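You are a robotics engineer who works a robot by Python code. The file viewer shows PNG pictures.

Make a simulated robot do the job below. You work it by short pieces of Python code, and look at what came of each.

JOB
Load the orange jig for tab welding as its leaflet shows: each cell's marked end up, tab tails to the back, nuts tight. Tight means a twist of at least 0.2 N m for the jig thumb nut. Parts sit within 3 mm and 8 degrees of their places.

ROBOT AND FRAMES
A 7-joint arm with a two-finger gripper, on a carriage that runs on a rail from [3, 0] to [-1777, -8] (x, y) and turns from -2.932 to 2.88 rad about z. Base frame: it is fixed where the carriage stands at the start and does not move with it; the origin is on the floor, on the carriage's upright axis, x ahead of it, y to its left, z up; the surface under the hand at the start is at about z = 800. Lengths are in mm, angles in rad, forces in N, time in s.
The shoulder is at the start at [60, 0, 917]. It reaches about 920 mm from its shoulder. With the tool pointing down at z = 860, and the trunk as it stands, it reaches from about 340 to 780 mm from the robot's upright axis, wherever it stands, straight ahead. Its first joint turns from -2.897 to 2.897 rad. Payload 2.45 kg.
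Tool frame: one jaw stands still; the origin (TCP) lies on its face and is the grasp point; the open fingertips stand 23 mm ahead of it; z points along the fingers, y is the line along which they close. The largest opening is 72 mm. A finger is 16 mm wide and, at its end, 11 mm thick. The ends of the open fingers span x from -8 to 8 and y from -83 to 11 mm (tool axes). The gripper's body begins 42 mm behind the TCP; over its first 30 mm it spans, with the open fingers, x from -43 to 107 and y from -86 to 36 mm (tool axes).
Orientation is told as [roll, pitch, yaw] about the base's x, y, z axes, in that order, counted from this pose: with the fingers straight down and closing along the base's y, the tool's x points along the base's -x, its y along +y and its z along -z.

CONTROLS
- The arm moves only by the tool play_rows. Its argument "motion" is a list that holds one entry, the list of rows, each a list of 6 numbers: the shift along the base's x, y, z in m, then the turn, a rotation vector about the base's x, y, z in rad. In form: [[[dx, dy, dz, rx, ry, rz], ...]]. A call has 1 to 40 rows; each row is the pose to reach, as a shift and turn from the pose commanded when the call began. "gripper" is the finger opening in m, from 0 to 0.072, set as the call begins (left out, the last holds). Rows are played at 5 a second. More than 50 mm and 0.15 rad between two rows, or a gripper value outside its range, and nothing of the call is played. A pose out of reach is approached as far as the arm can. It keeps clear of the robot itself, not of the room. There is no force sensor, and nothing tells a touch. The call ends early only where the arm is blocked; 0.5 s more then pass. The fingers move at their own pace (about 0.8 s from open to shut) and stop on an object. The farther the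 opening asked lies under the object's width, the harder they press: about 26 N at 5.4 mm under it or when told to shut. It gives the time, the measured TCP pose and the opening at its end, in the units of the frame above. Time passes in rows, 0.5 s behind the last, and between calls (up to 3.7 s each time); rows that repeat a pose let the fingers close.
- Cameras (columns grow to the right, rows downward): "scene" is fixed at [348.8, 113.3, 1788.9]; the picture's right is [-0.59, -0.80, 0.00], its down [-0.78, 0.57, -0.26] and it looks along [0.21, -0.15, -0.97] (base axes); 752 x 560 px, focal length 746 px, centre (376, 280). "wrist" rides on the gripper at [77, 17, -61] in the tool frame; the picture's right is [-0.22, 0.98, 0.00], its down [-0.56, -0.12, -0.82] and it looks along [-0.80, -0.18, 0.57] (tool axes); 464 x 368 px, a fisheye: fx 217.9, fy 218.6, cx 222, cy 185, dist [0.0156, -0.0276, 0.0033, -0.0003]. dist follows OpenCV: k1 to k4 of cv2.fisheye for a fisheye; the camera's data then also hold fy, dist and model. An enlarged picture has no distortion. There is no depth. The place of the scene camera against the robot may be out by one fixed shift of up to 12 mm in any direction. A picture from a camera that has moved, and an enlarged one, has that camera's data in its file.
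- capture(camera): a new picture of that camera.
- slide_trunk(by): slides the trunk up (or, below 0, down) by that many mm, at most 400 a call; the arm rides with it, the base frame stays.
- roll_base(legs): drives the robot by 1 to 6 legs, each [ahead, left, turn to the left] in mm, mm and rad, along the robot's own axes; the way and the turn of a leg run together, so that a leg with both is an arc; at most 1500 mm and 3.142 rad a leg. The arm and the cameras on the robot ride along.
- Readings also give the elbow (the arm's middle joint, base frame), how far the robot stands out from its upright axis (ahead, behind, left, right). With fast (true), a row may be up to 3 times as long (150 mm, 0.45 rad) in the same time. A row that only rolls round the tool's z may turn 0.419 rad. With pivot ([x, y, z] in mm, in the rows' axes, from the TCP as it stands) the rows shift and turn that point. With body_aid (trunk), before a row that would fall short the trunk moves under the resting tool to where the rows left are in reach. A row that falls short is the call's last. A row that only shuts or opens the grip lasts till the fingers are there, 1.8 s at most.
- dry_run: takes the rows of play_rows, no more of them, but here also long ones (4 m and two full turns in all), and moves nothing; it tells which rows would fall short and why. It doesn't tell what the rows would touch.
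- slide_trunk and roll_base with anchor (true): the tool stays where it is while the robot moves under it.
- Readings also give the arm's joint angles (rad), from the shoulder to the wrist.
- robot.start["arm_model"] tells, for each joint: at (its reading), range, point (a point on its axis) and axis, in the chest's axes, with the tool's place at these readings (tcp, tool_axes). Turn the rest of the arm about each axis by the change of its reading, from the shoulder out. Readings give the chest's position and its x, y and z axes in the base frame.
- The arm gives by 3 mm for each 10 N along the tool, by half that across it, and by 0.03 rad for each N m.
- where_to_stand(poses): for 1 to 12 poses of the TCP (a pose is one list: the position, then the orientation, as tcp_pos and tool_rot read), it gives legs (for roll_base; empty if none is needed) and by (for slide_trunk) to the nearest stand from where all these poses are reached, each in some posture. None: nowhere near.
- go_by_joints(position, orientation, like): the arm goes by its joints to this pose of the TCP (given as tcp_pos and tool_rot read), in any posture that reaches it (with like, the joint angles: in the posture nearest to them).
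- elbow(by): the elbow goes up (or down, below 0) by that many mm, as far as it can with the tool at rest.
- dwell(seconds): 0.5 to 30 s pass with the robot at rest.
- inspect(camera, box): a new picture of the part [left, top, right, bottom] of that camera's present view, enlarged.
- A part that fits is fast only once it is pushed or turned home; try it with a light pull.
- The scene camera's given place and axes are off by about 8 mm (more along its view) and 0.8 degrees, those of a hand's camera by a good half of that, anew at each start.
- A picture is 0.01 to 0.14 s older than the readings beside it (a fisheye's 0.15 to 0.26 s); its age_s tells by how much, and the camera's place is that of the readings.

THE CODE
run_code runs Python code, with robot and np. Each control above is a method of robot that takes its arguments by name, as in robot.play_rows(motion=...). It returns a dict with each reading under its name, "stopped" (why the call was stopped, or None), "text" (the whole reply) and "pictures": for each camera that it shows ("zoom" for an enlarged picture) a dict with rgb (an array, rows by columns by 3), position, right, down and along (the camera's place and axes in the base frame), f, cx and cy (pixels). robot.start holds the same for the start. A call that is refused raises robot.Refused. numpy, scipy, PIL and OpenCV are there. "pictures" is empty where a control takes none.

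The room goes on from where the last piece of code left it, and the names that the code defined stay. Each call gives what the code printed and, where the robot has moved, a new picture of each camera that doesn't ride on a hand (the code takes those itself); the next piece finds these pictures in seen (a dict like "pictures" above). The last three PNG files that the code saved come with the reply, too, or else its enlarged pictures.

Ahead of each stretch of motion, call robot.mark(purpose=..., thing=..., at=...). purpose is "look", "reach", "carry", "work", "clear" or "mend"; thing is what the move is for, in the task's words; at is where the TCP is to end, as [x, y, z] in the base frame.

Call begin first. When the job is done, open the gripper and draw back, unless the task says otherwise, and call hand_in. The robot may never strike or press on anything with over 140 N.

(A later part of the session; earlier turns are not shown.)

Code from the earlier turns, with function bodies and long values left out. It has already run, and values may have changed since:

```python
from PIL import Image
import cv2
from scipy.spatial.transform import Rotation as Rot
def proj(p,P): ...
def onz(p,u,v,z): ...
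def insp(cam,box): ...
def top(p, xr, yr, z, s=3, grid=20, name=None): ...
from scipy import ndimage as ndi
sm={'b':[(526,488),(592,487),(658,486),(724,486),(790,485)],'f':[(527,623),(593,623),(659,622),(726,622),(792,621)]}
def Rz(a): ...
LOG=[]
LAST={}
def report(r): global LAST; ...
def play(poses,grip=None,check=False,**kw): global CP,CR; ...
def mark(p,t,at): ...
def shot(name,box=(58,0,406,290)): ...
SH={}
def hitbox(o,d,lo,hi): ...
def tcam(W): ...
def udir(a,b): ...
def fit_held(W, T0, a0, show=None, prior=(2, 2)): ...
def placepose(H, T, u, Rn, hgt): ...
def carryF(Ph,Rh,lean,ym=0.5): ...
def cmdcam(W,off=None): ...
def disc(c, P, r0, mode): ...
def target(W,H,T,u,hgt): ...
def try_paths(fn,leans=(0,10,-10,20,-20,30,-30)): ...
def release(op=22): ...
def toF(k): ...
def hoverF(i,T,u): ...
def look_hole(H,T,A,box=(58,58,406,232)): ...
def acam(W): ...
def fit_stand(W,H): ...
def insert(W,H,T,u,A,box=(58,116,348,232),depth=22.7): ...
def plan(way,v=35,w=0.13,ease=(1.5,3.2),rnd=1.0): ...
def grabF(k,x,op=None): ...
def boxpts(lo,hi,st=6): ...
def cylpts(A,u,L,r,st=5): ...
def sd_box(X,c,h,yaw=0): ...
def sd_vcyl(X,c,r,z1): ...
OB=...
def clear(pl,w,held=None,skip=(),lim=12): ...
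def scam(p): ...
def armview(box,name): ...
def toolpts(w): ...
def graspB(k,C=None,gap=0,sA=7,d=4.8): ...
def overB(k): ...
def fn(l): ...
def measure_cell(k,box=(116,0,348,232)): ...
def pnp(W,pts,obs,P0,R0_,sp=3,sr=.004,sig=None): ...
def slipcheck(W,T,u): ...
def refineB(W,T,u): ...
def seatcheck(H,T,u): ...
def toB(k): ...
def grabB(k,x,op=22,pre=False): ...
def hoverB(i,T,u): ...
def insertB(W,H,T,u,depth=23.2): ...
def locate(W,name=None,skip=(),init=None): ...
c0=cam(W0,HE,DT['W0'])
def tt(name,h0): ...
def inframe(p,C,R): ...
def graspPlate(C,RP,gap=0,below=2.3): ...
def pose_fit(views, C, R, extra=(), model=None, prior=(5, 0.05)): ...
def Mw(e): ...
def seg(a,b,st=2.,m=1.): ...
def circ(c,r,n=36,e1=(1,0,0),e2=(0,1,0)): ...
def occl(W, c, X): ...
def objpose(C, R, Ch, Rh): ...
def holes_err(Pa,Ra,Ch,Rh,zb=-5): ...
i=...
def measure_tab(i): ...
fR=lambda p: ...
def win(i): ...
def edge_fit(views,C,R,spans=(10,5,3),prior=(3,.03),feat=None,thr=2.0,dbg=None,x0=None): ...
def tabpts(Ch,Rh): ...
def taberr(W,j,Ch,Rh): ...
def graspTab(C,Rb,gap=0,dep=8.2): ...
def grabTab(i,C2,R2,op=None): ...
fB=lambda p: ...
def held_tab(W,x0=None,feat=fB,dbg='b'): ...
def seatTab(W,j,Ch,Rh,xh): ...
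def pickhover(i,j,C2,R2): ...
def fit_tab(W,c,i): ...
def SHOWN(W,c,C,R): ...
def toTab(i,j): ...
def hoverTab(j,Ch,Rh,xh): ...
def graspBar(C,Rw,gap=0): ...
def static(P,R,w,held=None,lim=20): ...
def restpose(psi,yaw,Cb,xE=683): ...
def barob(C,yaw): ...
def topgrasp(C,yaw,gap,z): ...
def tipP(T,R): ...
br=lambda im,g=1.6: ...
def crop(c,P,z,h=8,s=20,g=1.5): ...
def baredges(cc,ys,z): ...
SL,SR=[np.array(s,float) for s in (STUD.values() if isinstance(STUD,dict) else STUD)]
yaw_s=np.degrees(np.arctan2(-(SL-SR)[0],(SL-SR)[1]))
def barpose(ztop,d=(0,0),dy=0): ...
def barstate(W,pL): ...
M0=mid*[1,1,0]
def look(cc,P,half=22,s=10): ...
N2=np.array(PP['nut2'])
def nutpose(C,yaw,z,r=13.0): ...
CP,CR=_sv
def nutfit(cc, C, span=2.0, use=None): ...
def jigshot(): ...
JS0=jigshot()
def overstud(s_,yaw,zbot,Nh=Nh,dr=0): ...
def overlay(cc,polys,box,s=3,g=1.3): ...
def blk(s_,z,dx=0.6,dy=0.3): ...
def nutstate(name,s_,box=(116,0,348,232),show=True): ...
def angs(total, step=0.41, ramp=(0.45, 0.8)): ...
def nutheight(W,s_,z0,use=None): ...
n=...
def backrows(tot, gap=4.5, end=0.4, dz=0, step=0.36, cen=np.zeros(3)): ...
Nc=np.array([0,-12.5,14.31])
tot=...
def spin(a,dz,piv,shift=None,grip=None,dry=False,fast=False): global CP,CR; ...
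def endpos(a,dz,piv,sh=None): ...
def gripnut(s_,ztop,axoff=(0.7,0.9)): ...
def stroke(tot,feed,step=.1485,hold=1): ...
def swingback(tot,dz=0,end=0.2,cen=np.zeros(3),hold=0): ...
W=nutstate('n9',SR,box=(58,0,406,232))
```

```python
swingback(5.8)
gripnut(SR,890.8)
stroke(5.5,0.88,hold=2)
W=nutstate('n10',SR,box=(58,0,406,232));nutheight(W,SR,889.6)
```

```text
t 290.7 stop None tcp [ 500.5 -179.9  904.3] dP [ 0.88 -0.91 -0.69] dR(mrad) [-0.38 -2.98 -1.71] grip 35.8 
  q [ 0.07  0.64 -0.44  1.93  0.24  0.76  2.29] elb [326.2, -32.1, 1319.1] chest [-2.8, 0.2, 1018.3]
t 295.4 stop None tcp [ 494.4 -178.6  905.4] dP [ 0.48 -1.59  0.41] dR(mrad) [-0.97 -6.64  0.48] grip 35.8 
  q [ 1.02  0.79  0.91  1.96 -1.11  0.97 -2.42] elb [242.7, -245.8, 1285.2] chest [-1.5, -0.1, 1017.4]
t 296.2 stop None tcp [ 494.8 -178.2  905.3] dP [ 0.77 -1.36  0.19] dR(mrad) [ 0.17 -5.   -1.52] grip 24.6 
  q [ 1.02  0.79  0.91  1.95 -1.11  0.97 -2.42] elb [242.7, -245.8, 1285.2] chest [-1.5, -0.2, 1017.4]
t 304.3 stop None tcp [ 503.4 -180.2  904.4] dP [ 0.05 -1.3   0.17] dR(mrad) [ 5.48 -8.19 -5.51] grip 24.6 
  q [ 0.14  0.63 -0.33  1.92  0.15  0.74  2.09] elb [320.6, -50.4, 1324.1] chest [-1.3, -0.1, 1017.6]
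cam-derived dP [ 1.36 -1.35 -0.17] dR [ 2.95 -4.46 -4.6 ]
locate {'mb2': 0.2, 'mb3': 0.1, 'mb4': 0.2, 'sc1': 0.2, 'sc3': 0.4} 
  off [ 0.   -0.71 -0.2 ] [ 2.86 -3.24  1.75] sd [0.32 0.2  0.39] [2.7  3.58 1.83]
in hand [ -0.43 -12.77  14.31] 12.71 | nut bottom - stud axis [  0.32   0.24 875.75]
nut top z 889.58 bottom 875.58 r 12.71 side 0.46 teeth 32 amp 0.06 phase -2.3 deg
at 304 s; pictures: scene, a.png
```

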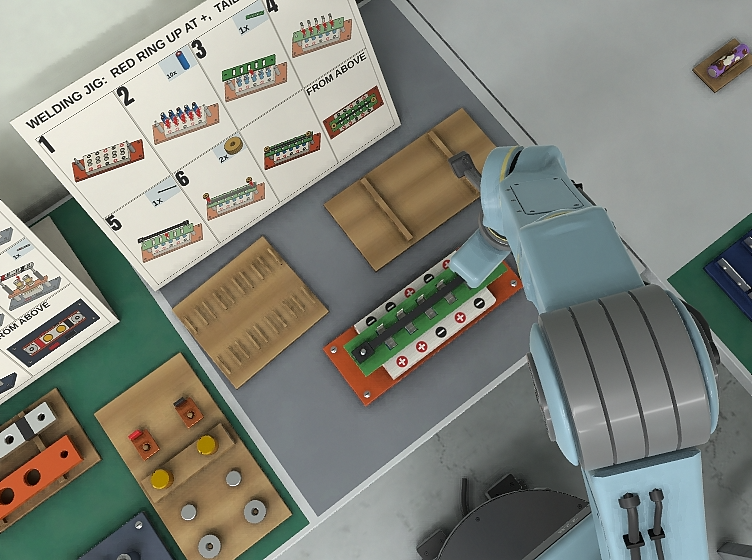

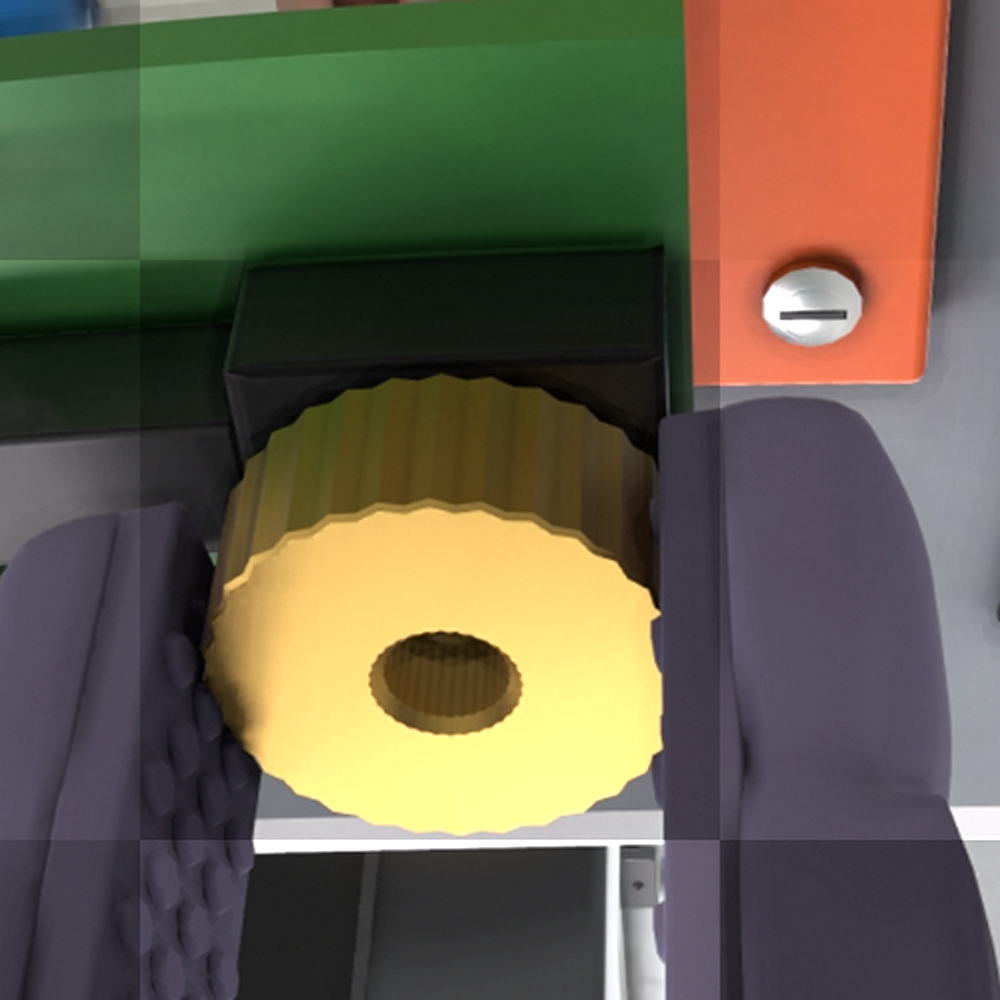

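```python
def teeth(W):
    # knurl phase in the tool frame
    tc=tcam(W);C,r_,sh=nutfit(tc,Nc,use=lambda an:np.abs(np.sin(an))<0.85)
    an=np.linspace(0,2*np.pi,1440,endpoint=False);dirs=np.stack([np.cos(an),np.sin(an),0*an],1);rr=np.arange(11.6,13.8,.03)
    uv=proj(tc,C+dirs[:,None]*rr[None,:,None]).astype(np.float32)
    g=np.log(cv2.remap(tc['rgb'],uv[...,0],uv[...,1],cv2.INTER_LINEAR)[...,0].astype(float)+25)
    rad=rr[(-ndi.gaussian_filter1d(g,2,axis=1,order=1)).argmax(1)];m=np.abs(np.sin(an))<0.75
    rad=np.clip(rad-ndi.median_filter(rad,91,mode='wrap'),-.4,.4)
    F=np.sum(rad[m]*np.exp(-32j*an[m]))/m.sum();return round(float(np.degrees(-np.angle(F)/32)),2),round(float(abs(F)),3)
print([(n,teeth(SH[n])) for n in('n1','n2','n3','n4','n5','n7','n8','n9','n10')])
stroke(0.95,0.15,hold=2)
W=nutstate('n11',SR,box=(58,0,406,232));nutheight(W,SR,889.5);print(teeth(W))
```

```text
[('n1', (-4.79, 0.058)), ('n2', (-4.66, 0.036)), ('n3', (-4.93, 0.045)), ('n4', (0.4, 0.065)), ('n5', (-0.24, 0.074)), ('n7', (-4.2, 0.045)), ('n8', (1.25, 0.074)), ('n9', (-3.48, 0.045)), ('n10', (1.28, 0.064))]
t 306.4 stop None tcp [ 492.8 -177.4  903.8] dP [ 0.37 -1.89 -0.28] dR(mrad) [-0.66 -4.96 -1.71] grip 24.4 
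  q [-0.08  0.69 -0.65  1.96  0.43  0.82  2.75] elb [339.9, 0.5, 1311.9] chest [-3.2, 0.3, 1017.4]
cam-derived dP [ 1.23 -2.32 -0.26] dR [-1.68 -3.98 -2.57]
locate {'mb0': 0.0, 'mb1': 0.1, 'mb2': 0.1, 'mb3': 0.1, 'mb4': 0.1, 'sc1': 0.1, 'sc3': 0.3} 
  off [-0.15 -1.27 -0.06] [-0.14 -1.91  0.52] sd [0.3  0.25 0.45] [1.97 3.58 1.06]
in hand [ -0.52 -12.65  14.31] 12.59 | nut bottom - stud axis [  0.31  -0.02 875.73]
nut top z 889.69 bottom 875.69 r 12.58 side 0.30 teeth 32 amp 0.08 phase 0.4 deg
(0.25, 0.084)
at 306 s; pictures: scene, a.png
```

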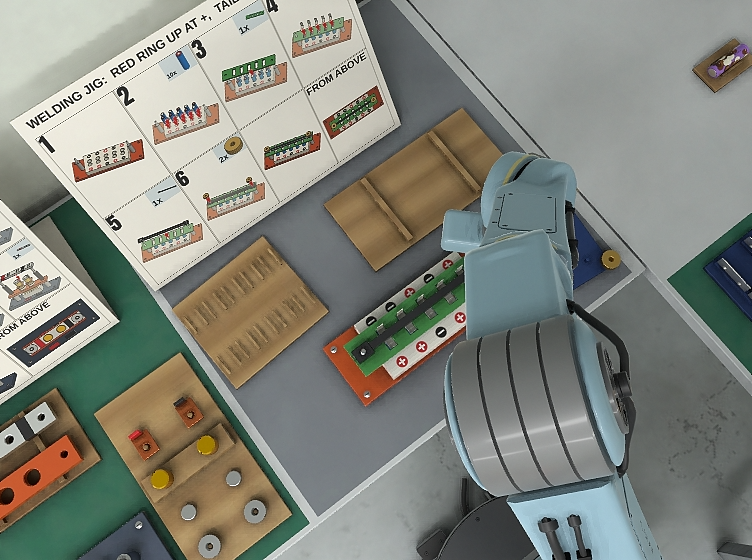

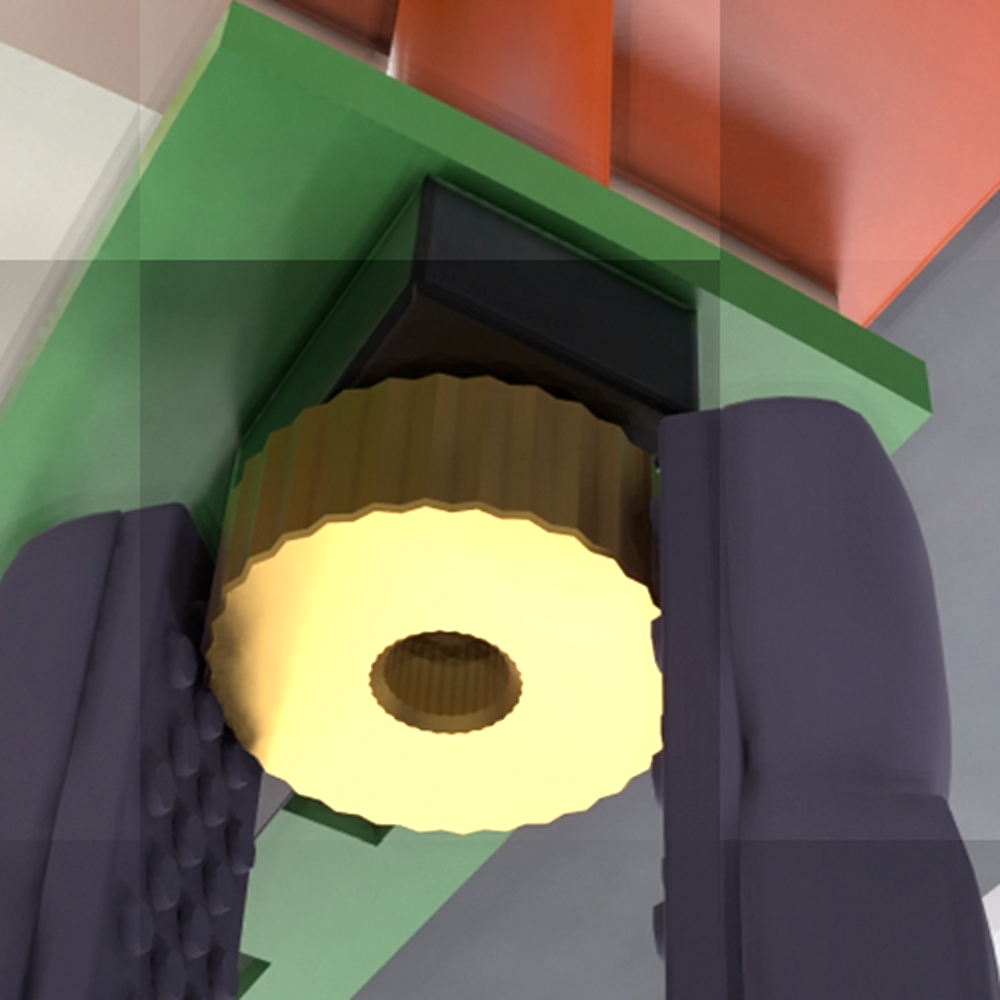

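```python
def twist(name,s_,z0=889.4,box=(174,58,290,232)):
    W=shot(name,box);Pr_,Rr_=W['tool']
    print('  yaw',round(np.degrees(np.arctan2(-CR[1,0],-CR[0,0])),1),'twist mrad',round(1000*Rot.from_matrix(Rr_@CR.T).as_rotvec()[2],1),'teeth',teeth(W),'grip',LAST['grip_width']);return W
swingback(4.6)
gripnut(SR,889.8)
W=twist('n12',SR)
stroke(1.0,0.15,hold=1)
W=twist('n13',SR)
```

```text
t 307.0 stop None tcp [ 492.5 -176.2  904. ] dP [ 0.07 -0.69 -0.08] dR(mrad) [-0.66 -4.96 -1.71] grip 35.3 
  q [-0.08  0.68 -0.65  1.97  0.43  0.81  2.75] elb [337.1, -1.0, 1312.3] chest [-3.4, 0.2, 1017.4]
t 310.9 stop None tcp [ 493.2 -157.2  904.3] dP [ 0.03 -0.46  0.22] dR(mrad) [-0.97  4.36  1.47] grip 35.3 
  q [ 0.75  0.65  0.55  1.98 -0.74  0.77 -0.74] elb [270.4, -171.1, 1322.6] chest [-2.4, -0.7, 1016.7]
t 311.4 stop None tcp [ 493.5 -157.6  904.3] dP [ 0.2  -0.71  0.19] dR(mrad) [-0.97  4.36  1.47] grip 24.9 
  q [ 0.75  0.65  0.55  1.98 -0.74  0.77 -0.74] elb [270.4, -171.1, 1322.6] chest [-2.4, -0.8, 1016.7]
cam-derived dP [ 0.32 -1.18  0.04] dR [0.03 3.62 3.61]
  yaw 39.1 twist mrad 2.5 teeth (-5.47, 0.058) grip 24.9
t 313.4 stop None tcp [ 504.9 -155.4  904.1] dP [-0.19 -0.68  0.14] dR(mrad) [ 0.61  5.06 -0.52] grip 24.9 
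  q [ 0.58  0.62  0.33  1.94 -0.51  0.74  0.08] elb [286.4, -137.3, 1326.5] chest [-2.6, -0.8, 1017.0]
cam-derived dP [ 1.42 -1.09 -0.7 ] dR [3.97 2.69 0.53]
  yaw -18.2 twist mrad 0.0 teeth (5.12, 0.049) grip 24.9
at 313 s; pictures: scene, 2046_zoom.png, 2047_zoom.png, 2048_zoom.png
```

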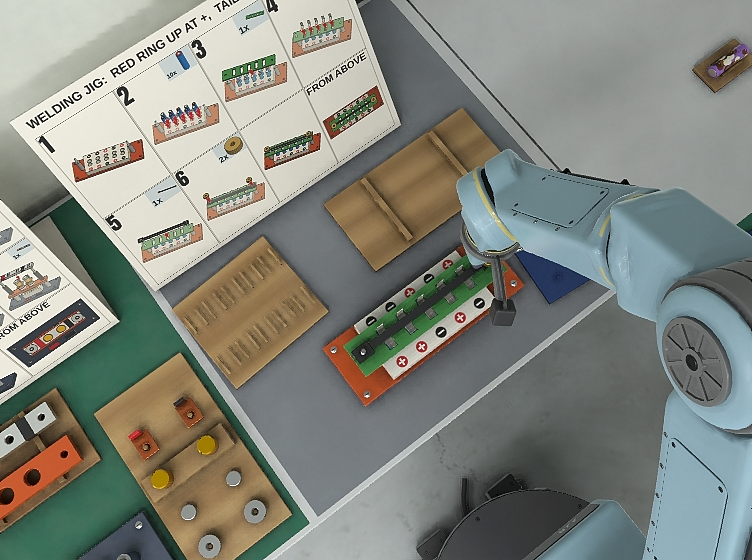

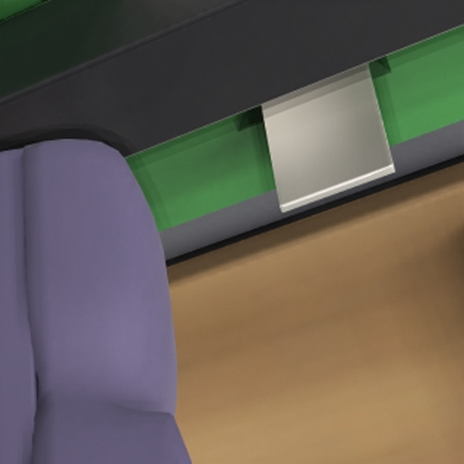

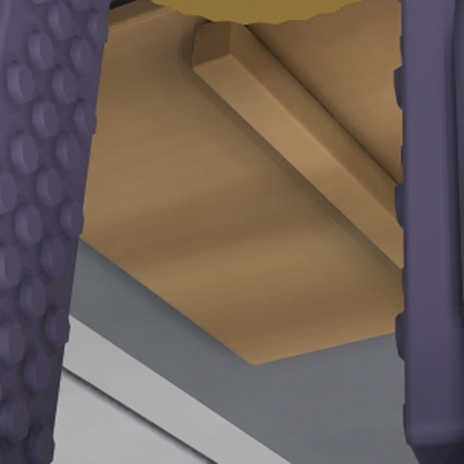

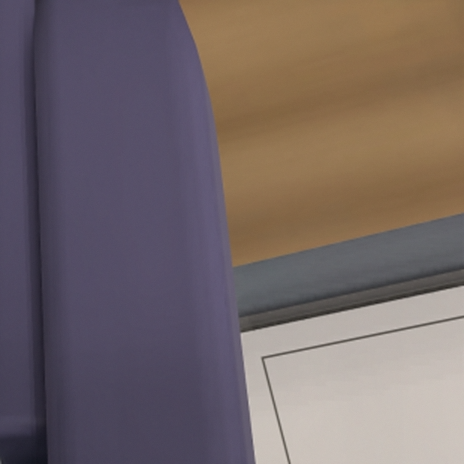

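```python
stroke(4.5*2*np.pi/32,0.12,hold=1)
W=twist('n14',SR)
Image.fromarray(np.hstack([br(SH[n]['rgb'][450:950,850:1300],1.2) for n in('n12','n13','n14')])).save('a.png')
```

```text
t 315.0 stop None tcp [ 513.9 -163.   903.2] dP [ 1.06 -0.93 -0.64] dR(mrad) [ 2.02 -2.43  2.04] grip 24.9 
  q [ 0.41  0.62  0.09  1.91 -0.27  0.72  0.74] elb [305.0, -101.2, 1326.1] chest [-2.4, -0.7, 1016.9]
cam-derived dP [ 0.78  0.15 -1.01] dR [ 0.14 -3.06  0.76]
  yaw -68.8 twist mrad 1.4 teeth (5.19, 0.062) grip 24.9
at 315 s; pictures: scene, a.png
```

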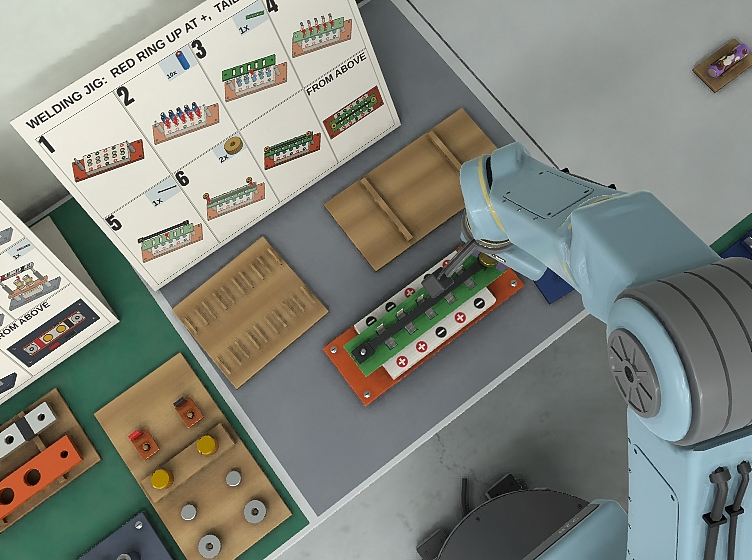

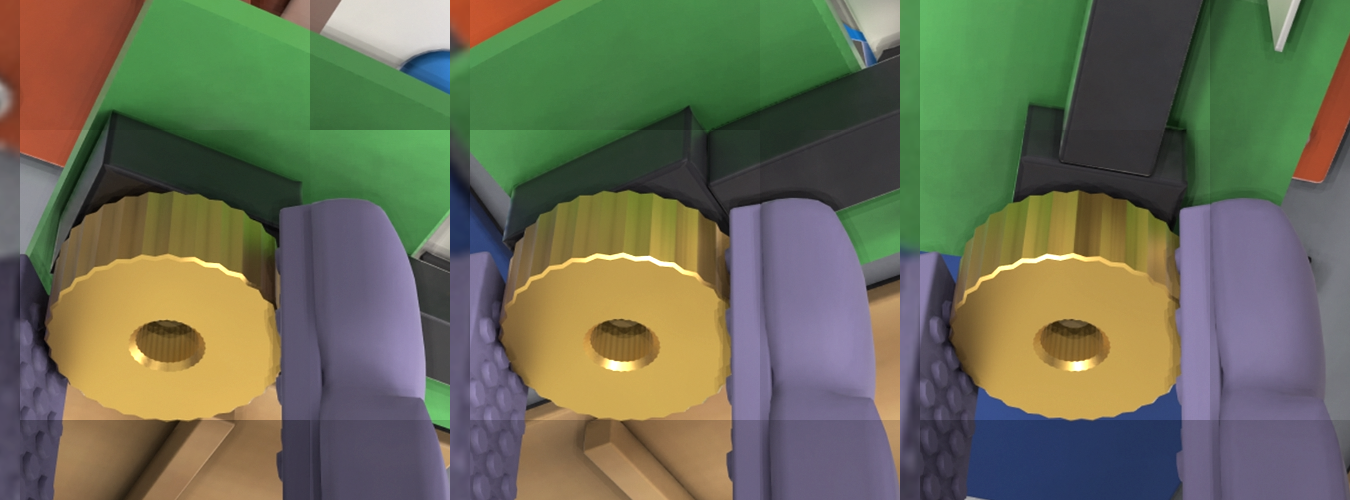

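```python
stroke(4.5*2*np.pi/32,0.12,hold=1)
W=twist('n15',SR)
Image.fromarray(np.hstack([br(SH[n]['rgb'][450:950,850:1300],1.2) for n in('n13','n14','n15')])).save('a.png')
```

```text
t 316.8 stop None tcp [ 512.7 -174.   904. ] dP [ 0.63 -1.26  0.28] dR(mrad) [ 1.86  1.25 -2.38] grip 24.9 
  q [ 0.26  0.62 -0.14  1.9  -0.04  0.73  1.4 ] elb [314.0, -72.2, 1326.4] chest [-2.4, -0.7, 1016.6]
cam-derived dP [ 1.92  0.08 -0.3 ] dR [-1.42 -3.02 -0.69]
  yaw -119.4 twist mrad -1.5 teeth (5.2, 0.06) grip 24.9
at 317 s; pictures: scene, a.png
```

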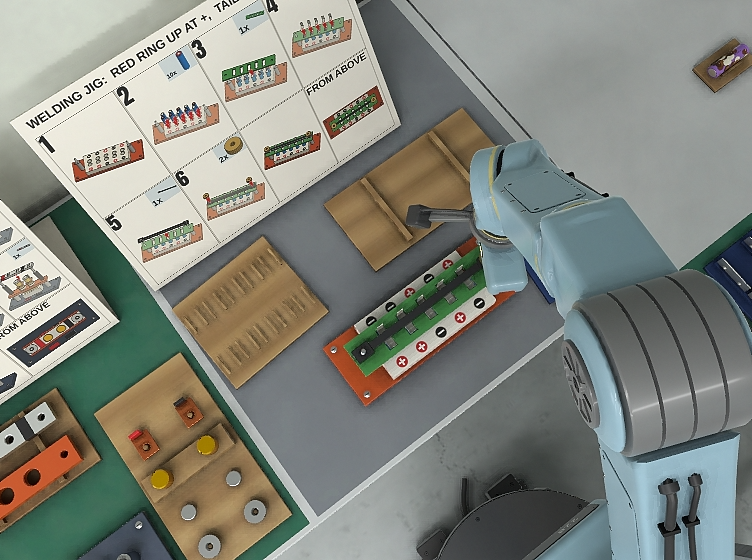

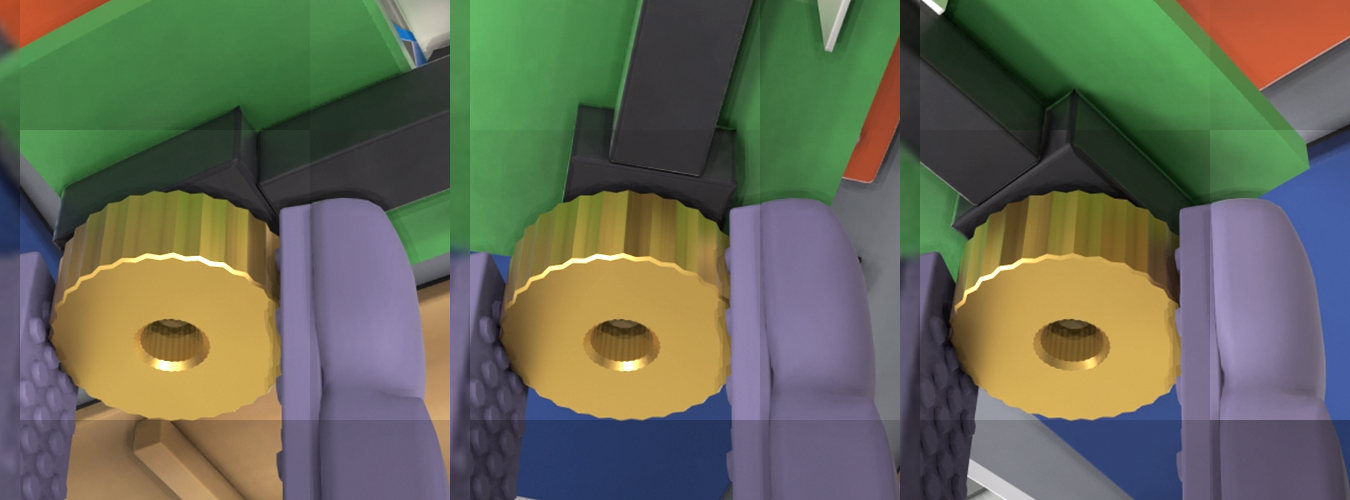

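```python
stroke(4.5*2*np.pi/32,0.12,hold=1)
W=twist('n16',SR,box=(58,0,406,232));locate(W);nutheight(W,SR,889.2)
Image.fromarray(np.hstack([br(SH[n]['rgb'][450:950,850:1300],1.2) for n in('n10','n15','n16')])).save('a.png')
```

```text
t 318.5 stop None tcp [ 504.3 -180.9  902.4] dP [ 0.96 -2.   -1.2 ] dR(mrad) [-0.47 -3.13  1.19] grip 24.9 
  q [ 0.11  0.64 -0.38  1.92  0.19  0.75  2.05] elb [323.1, -40.3, 1320.1] chest [-2.4, -0.9, 1017.0]
cam-derived dP [ 1.63 -1.24 -1.3 ] dR [-1.39 -2.43 -0.97]
  yaw -170.1 twist mrad 0.1 teeth (5.45, 0.038) grip 24.9
locate {'mb1': 0.4, 'mb2': 0.8, 'mb3': 0.1, 'mb4': 0.5, 'sc1': 0.8, 'sc3': 1.5} 
  off [ 0.1  -0.85 -0.89] [ 1.51 -1.53 21.66] sd [0.31 0.15 0.4 ] [2.37 3.55 1.53]
nut top z 888.84 bottom 874.84 r 12.67 side 0.34 teeth 33 amp 0.04 phase 3.3 deg
at 319 s; pictures: scene, a.png
```

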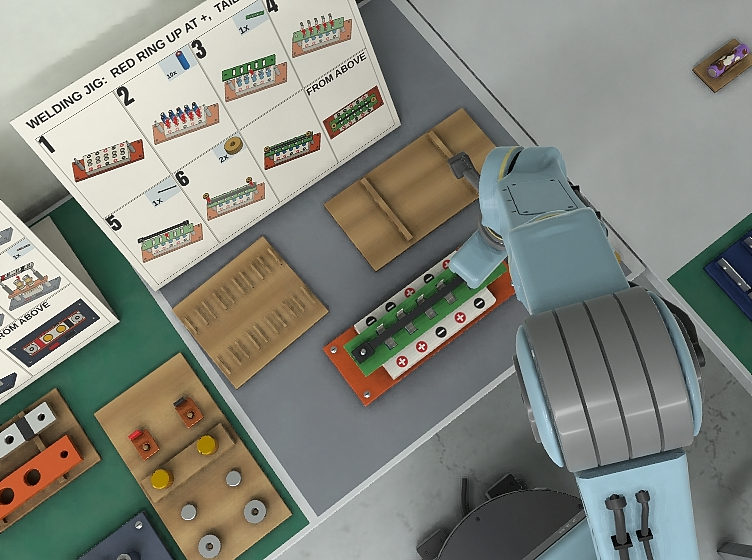

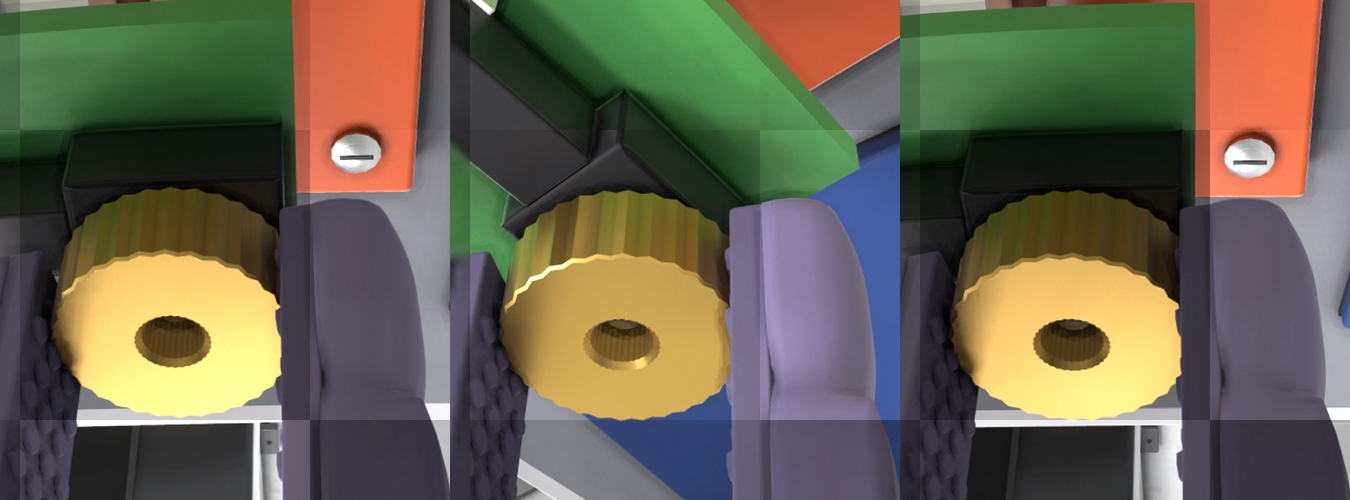

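```python
stroke(4.5*2*np.pi/32,0.1,hold=2)
W=twist('n17',SR,box=(58,0,406,232));locate(W);nutheight(W,SR,889.0)
Image.fromarray(np.hstack([br(SH[n]['rgb'][450:950,850:1300],1.2) for n in('n11','n16','n17')])).save('a.png')
```

```text
t 320.4 stop None tcp [ 492.6 -177.6  902.9] dP [-0.44 -1.53 -0.6 ] dR(mrad) [-6.18 -2.6   2.57] grip 24.9 
  q [-0.07  0.68 -0.63  1.96  0.41  0.8   2.7 ] elb [339.1, -2.1, 1312.8] chest [-2.1, -1.0, 1016.8]
cam-derived dP [ 0.64 -1.19 -1.15] dR [-7.11 -2.16  2.54]
  yaw 139.3 twist mrad 2.6 teeth (5.13, 0.062) grip 24.9
locate {'mb0': 0.5, 'mb1': 0.3, 'mb2': 0.1, 'mb3': 0.1, 'mb4': 0.2, 'sc1': 0.1, 'sc3': 0.5} 
  off [-0.13 -1.31 -0.73] [-4.03 -0.81 10.46] sd [0.3  0.24 0.45] [1.97 3.57 1.12]
nut top z 888.91 bottom 874.91 r 12.58 side 0.33 teeth 32 amp 0.07 phase -0.3 deg
at 320 s; pictures: scene, a.png
```

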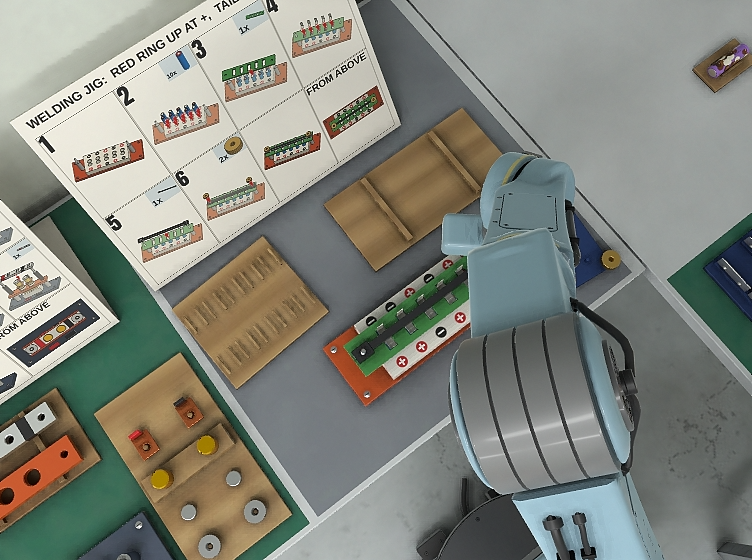

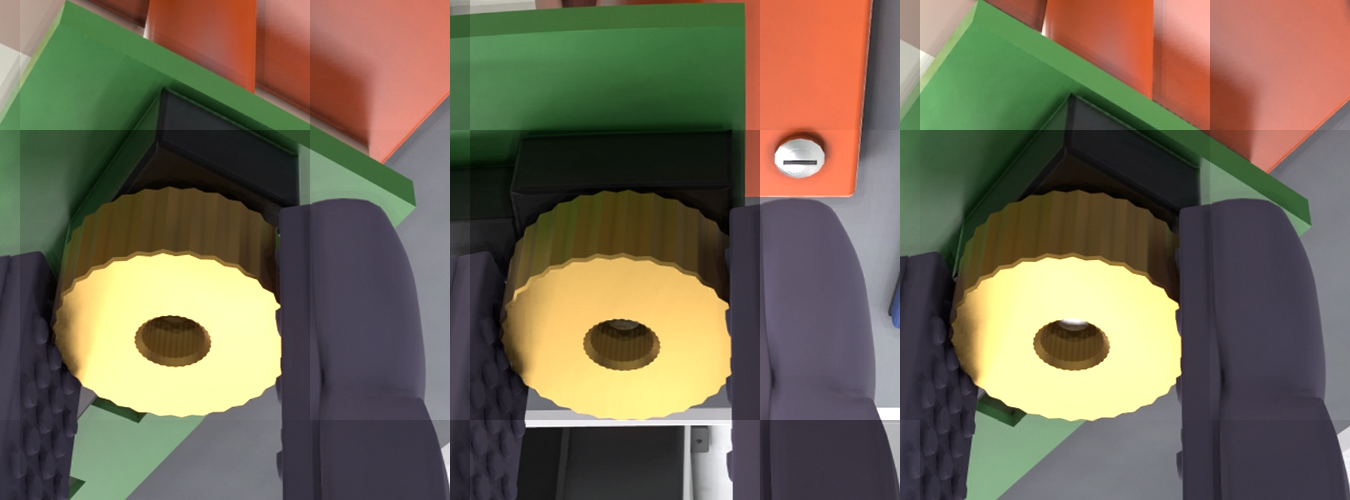

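```python
JS1=jigshot()
a0,a1=[br(top(inframe(q,M0,Rz(yaw_s)),(-16,16),(82,118),875.4,s=18,grid=2),2) for q in(JS0[0],JS1[0])]
Image.fromarray(np.hstack([a0,a1])).save('a.png')
Image.fromarray(np.hstack([br(look(acam(SH[n]),[SL[0],SL[1],874],half=22,s=12),1.4) for n in('n5','n17')]+[br(look(acam(SH[n]),[SR[0],SR[1],874],half=22,s=12),1.6) for n in('n17',)])).save('b.png')
for Lg in LOG[-28:]:
    print(round(np.degrees(np.arctan2(-Lg[1][1,0],-Lg[1][0,0])),1),np.round(1000*Rot.from_matrix(Lg[3]@Lg[1].T).as_rotvec(),1))
print(LAST['text'])
```

```text
90.0 [-6.  -1.   2.2]
90.0 [-9.  -1.   2.2]
90.0 [-2.   4.   3.2]
160.0 [ 1.5 -1.6 -2.5]
160.0 [ 1.5 -1.6 -4.5]
-149.4 [ 1.5 -2.6  2.5]
139.0 [-3.1 -6.6 -3.7]
139.0 [-4.8 -2.5  3.3]
145.1 [-5.  -0.2  2.5]
145.1 [-3.4 -1.3  2.5]
172.8 [-2.   0.3 -4.7]
172.8 [-0.4 -3.  -3.7]
145.1 [-2.3 -3.3 -1.5]
145.1 [-2.3 -3.3  0.5]
172.8 [-0.4 -3.  -4.7]
172.8 [-0.4 -3.  -1.7]
145.1 [-1.  -6.6  0.5]
145.1 [ 0.2 -5.  -1.5]
-170.0 [ 5.5 -8.2 -5.5]
135.5 [-0.7 -5.  -1.7]
135.5 [-0.7 -5.  -1.7]
39.1 [-1.   4.4  1.5]
39.1 [-1.   4.4  1.5]
-18.2 [ 0.6  5.1 -0.5]
-68.8 [ 2.  -2.4  2. ]
-119.4 [ 1.9  1.2 -2.4]
-170.1 [-0.5 -3.1  1.2]
139.3 [-6.2 -2.6  2.6]
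t: 320.4
tcp_pos: [492.6, -177.6, 902.9]
tool_rot: [0.003, 0.006, 2.434]
grip_width: 24.9
joint angles: [-0.07, 0.681, -0.628, 1.962, 0.407, 0.803, 2.7]
elbow: [339.1, -2.1, 1312.8]
joints allow a turn about the tool's z of: [1.92, -6.283]
trunk travel left (down, up): [-500.0, 90.0]
robot x, y, heading: [-4.9, -2.6, 0.0]
stands out: [568.0, 1985.0, 218.0, 271.0]
chest position: [-2.1, -1.0, 1016.8]
chest axes: [[1.0, 0.0016, -0.0004], [-0.0016, 1.0, 0.0002], [0.0004, -0.0002, 1.0]]
at 320 s; pictures: a.png, b.png
```

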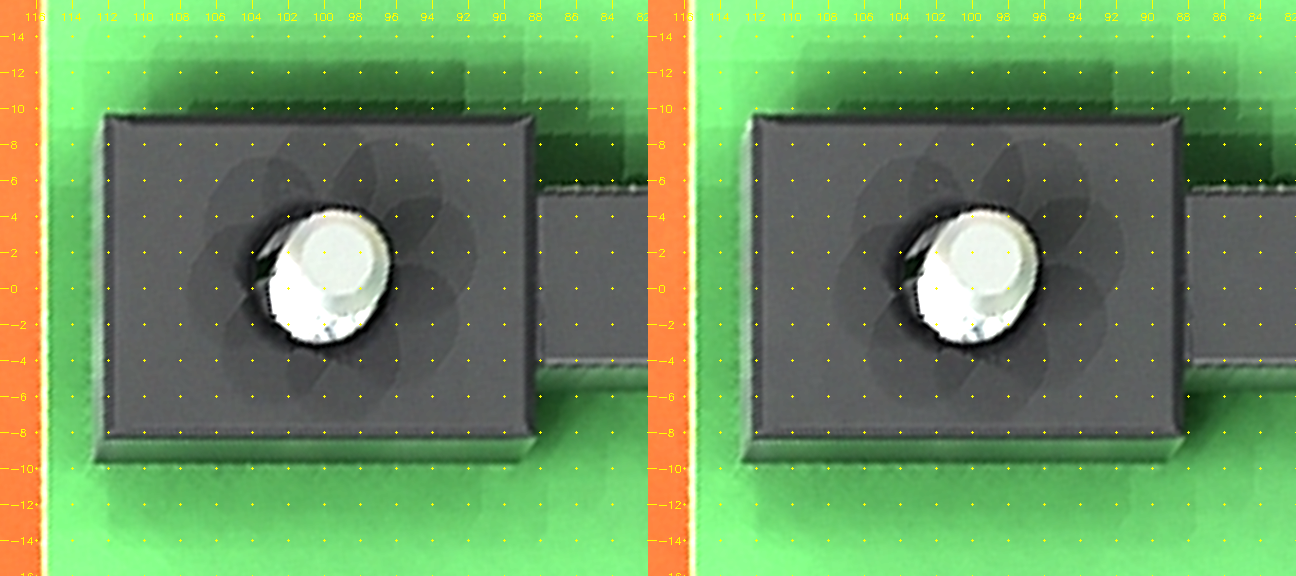

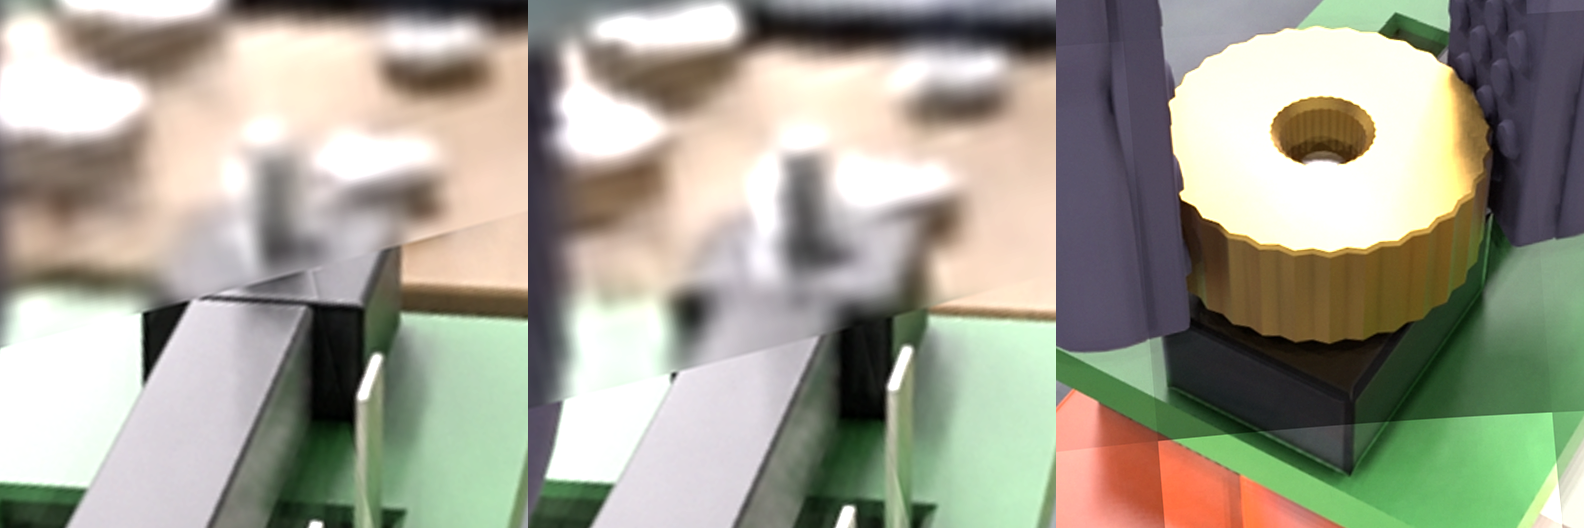

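```python
stroke(4.5*2*np.pi/32,0.08,hold=2)
W=twist('n18',SR,box=(58,0,406,232));locate(W);nutheight(W,SR,888.9)
Image.fromarray(np.hstack([br(SH[n]['rgb'][450:950,850:1300],1.2) for n in('n16','n17','n18')])).save('a.png')
print(LAST['text'])
```

```text
t 322.3 stop None tcp [ 488.7 -167.1  904. ] dP [ 0.01 -0.79  0.58] dR(mrad) [-0.04 -2.    7.15] grip 24.1 
  q [-0.45  1.09 -1.32  1.99  0.8   1.39  2.94] elb [400.4, 125.1, 1197.5] chest [-2.5, -0.7, 1016.2]
cam-derived dP [ 1.29 -0.45  0.3 ] dR [1.55 0.02 8.88]
  yaw 88.7 twist mrad 8.0 teeth (3.32, 0.073) grip 24.1
locate {'mf0': 0.2, 'mf1': 0.2, 'mf2': 0.2, 'mf3': 0.3, 'mf4': 0.3, 'sc1': 0.6, 'sc3': 1.0} 
  off [-0.48 -0.69 -0.01] [ 1.04 -0.53 18.48] sd [0.3  0.26 0.44] [2.   3.59 1.12]
nut top z 888.47 bottom 874.47 r 12.82 side 0.11 teeth 32 amp 0.06 phase -3.7 deg
t: 322.3
tcp_pos: [488.7, -167.1, 904.0]
tool_rot: [-0.002, 0.0, 1.555]
grip_width: 24.1
joint angles: [-0.452, 1.087, -1.323, 1.986, 0.803, 1.389, 2.937]
elbow: [400.4, 125.1, 1197.5]
joints allow a turn about the tool's z of: [1.047, -6.283]
trunk travel left (down, up): [-500.0, 90.0]
robot x, y, heading: [-4.9, -2.6, 0.0]
stands out: [570.0, 1985.0, 219.0, 275.0]
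chest position: [-2.5, -0.7, 1016.2]
chest axes: [[1.0, 0.0017, 0.0], [-0.0017, 1.0, 0.0], [0.0, 0.0, 1.0]]
at 322 s; pictures: scene, a.png
```

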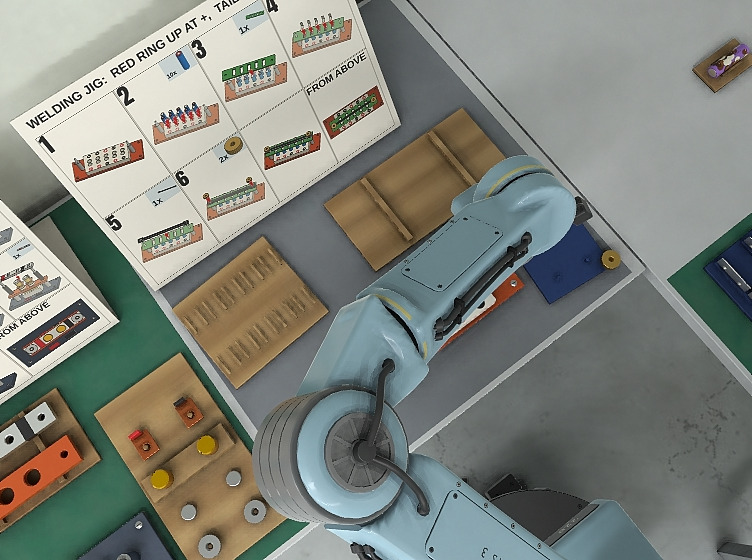

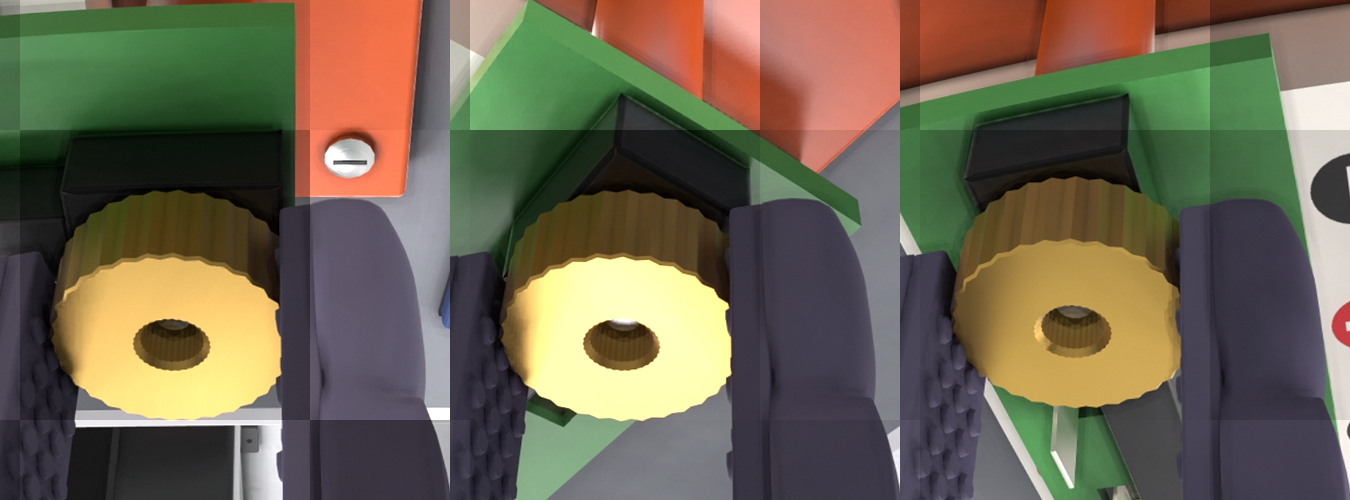

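```python
a=np.array([.07,.15,.23,.2945,.2945,.2945,.2945]);piv=CR@Nc
print(spin(-a,0*a,piv,dry=True))
mark('work','thumb nut',endpos(-a,0*a,piv));spin(-a,0*a,piv)
W=twist('n19',SR,box=(58,0,406,232));locate(W);nutheight(W,SR,888.6)
Image.fromarray(np.hstack([br(SH[n]['rgb'][450:950,850:1300],1.2) for n in('n17','n18','n19')])).save('a.png')
Image.fromarray(np.hstack([top(inframe(acam(SH[n]),SR*[1,1,0],np.eye(3)),(-18,18),(-18,18),888.5,s=14,grid=0) for n in('n18','n19')])).save('b.png')
```

```text
every row is in reach
t 323.8 stop None tcp [ 488.8 -162.7  904.2] dP [-0.51 -0.01  0.78] dR(mrad) [-1.88 -2.54  2.65] grip 25.0 
  q [-0.5   1.33 -1.55  1.99  0.82  1.75  3.01] elb [421.3, 153.8, 1111.8] chest [-2.7, 0.5, 1017.7]
cam-derived dP [ 0.81 -1.13  0.68] dR [-0.82 -1.35  2.12]
  yaw 71.8 twist mrad 2.4 teeth (-2.49, 0.074) grip 25.0
locate {'mf0': 0.1, 'mf1': 0.2, 'mf2': 0.3, 'mf3': 0.2, 'mf4': 0.2, 'sc1': 1.0, 'sc3': 0.7} 
  off [-0.53 -0.1   0.21] [-1.75 -1.31  3.66] sd [0.29 0.23 0.42] [2.   3.56 1.07]
nut top z 888.44 bottom 874.44 r 12.81 side 0.10 teeth 32 amp 0.07 phase -4.0 deg
at 324 s; pictures: scene, a.png, b.png
```

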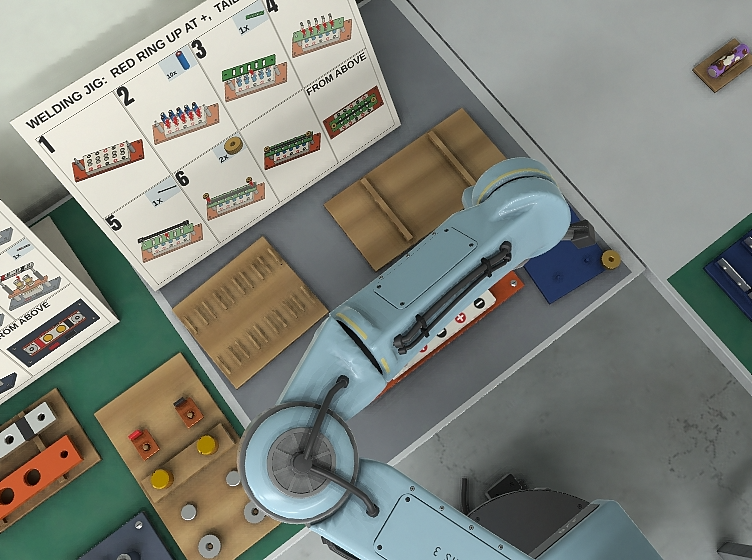

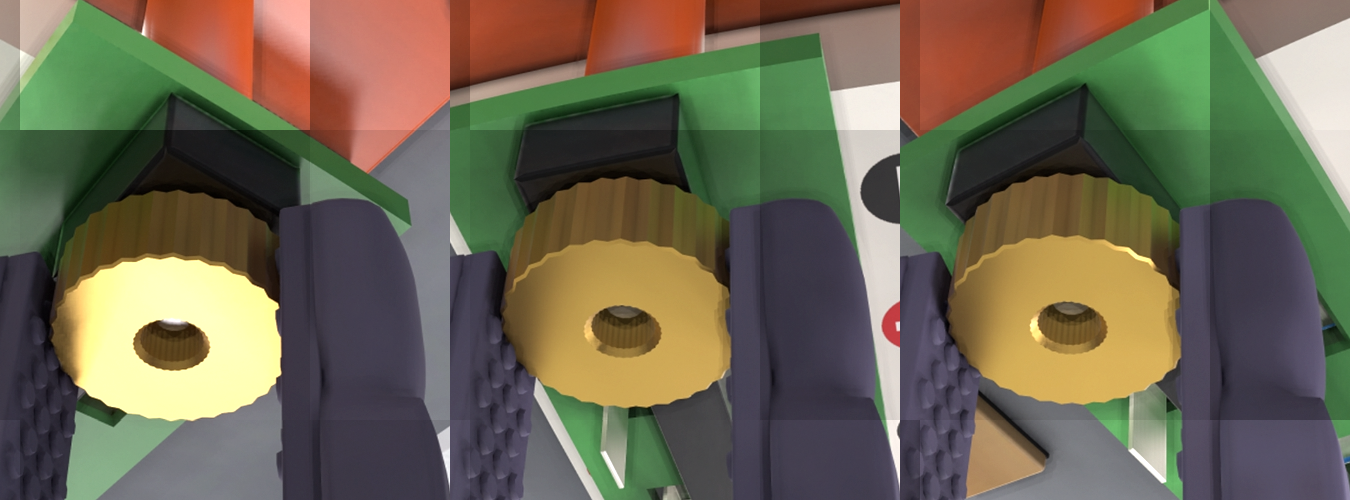

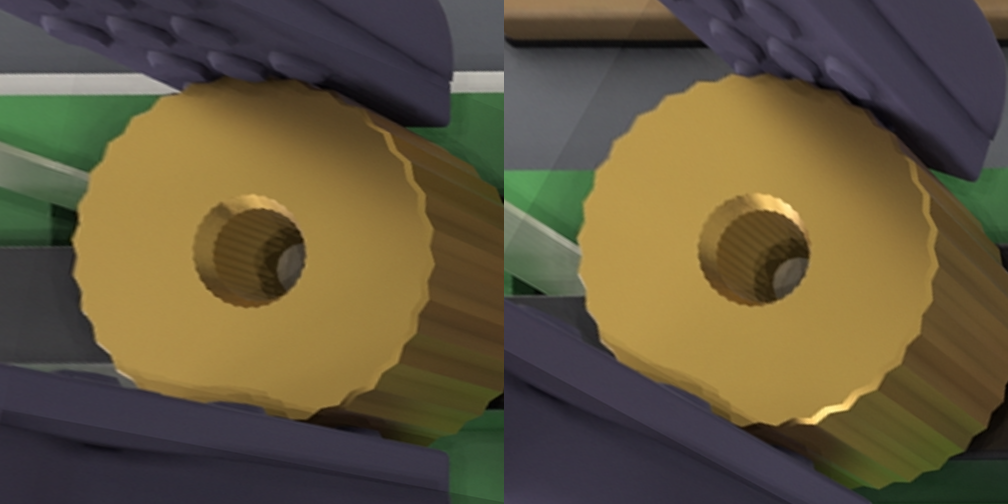

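```python
S0=scam(robot.start['pictures']['scene'])
v=proj(S0,N2);pn=scam(insp('scene',[v[0]-62,v[1]-47,v[0]+63,v[1]+46]))
N2f,r_,sh=nutfit(pn,[N2[0],N2[1],819.5]);print(N2f,r_,sh)
Image.fromarray(pn['rgb']).save('a.png')
for px in((668,275),(700,262),(735,240),(645,268)): print(px,onz(S0,np.array(px,float),800))
N2=N2f
def yawnow(): return np.degrees(np.arctan2(-CR[1,0],-CR[0,0]))
def glide(cen,yaws,zs,rad,y0):
    # rows for a path of the point between the jaws, with the yaw unwrapped (deg)
    out=[]
    for c_,yw,z,r_ in zip(cen,yaws,zs,rad):
        P,R=nutpose(c_,yw,z,r_);out.append((P,R,np.radians(yw-y0)))
    return out
def playglide(G,grip=None,dry=False,fast=True):
    global CP,CR
    rows=[[*map(float,(P-CP)/1000),0.,0.,float(t)] for P,R,t in G]
    t=robot.dry_run(motion=[rows])['text']
    if dry or 'every row' not in t: print(t);return
    kw={'fast':True} if fast else {}
    if grip is not None: kw['gripper']=grip/1000
    r=robot.play_rows(motion=[rows],**kw);CP,CR=G[-1][0],G[-1][1];report(r)
    if r['stopped']: print(r['text']);raise RuntimeError('stopped')
y0=yawnow();tot=np.radians(450-y0)
a=np.r_[0,0,angs(tot,step=0.34,ramp=(0.3,0.7))];a=np.r_[a,a[-1],a[-1],a[-1]];n=len(a);print(n,y0)
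sm=lambda t:np.clip(t,0,1)**2*(3-2*np.clip(t,0,1))
i=np.arange(1,n+1);c0=(CP+CR@Nc)[:2]
cen=c0+(N2[:2]-c0)*sm((i-3)/(n-7))[:,None]
zs=CP[2]+(926-CP[2])*sm((i-0.5)/3.5)+(851-926)*sm((i-11)/(n-12))
rad=np.full(n,17.);rad[0]=16
G=glide(cen,y0+np.degrees(a),zs,rad,y0)
OB['nuts']=lambda Y:np.minimum(sd_vcyl(Y,N2,13,819.5),sd_vcyl(Y,SR,13,888.7))
_=clear([g[:2] for g in G],36);playglide(G,dry=True)
for g in G: print(np.round(g[0],1),round(g[2],2))
```

```text
[ 409.65 -315.26  819.5 ] 12.836617336812271 0.8833333333333333
Traceback (most recent call last):
  File "code139", line 5, in <module>
    for px in((668,275),(700,262),(735,240),(645,268)): print(px,onz(S0,np.array(px,float),800))
                                                                 ~~~^^^^^^^^^^^^^^^^^^^^^^^^^^^
TypeError: onz() missing 1 required positional argument: 'z'
at 324 s; pictures: a.png
```

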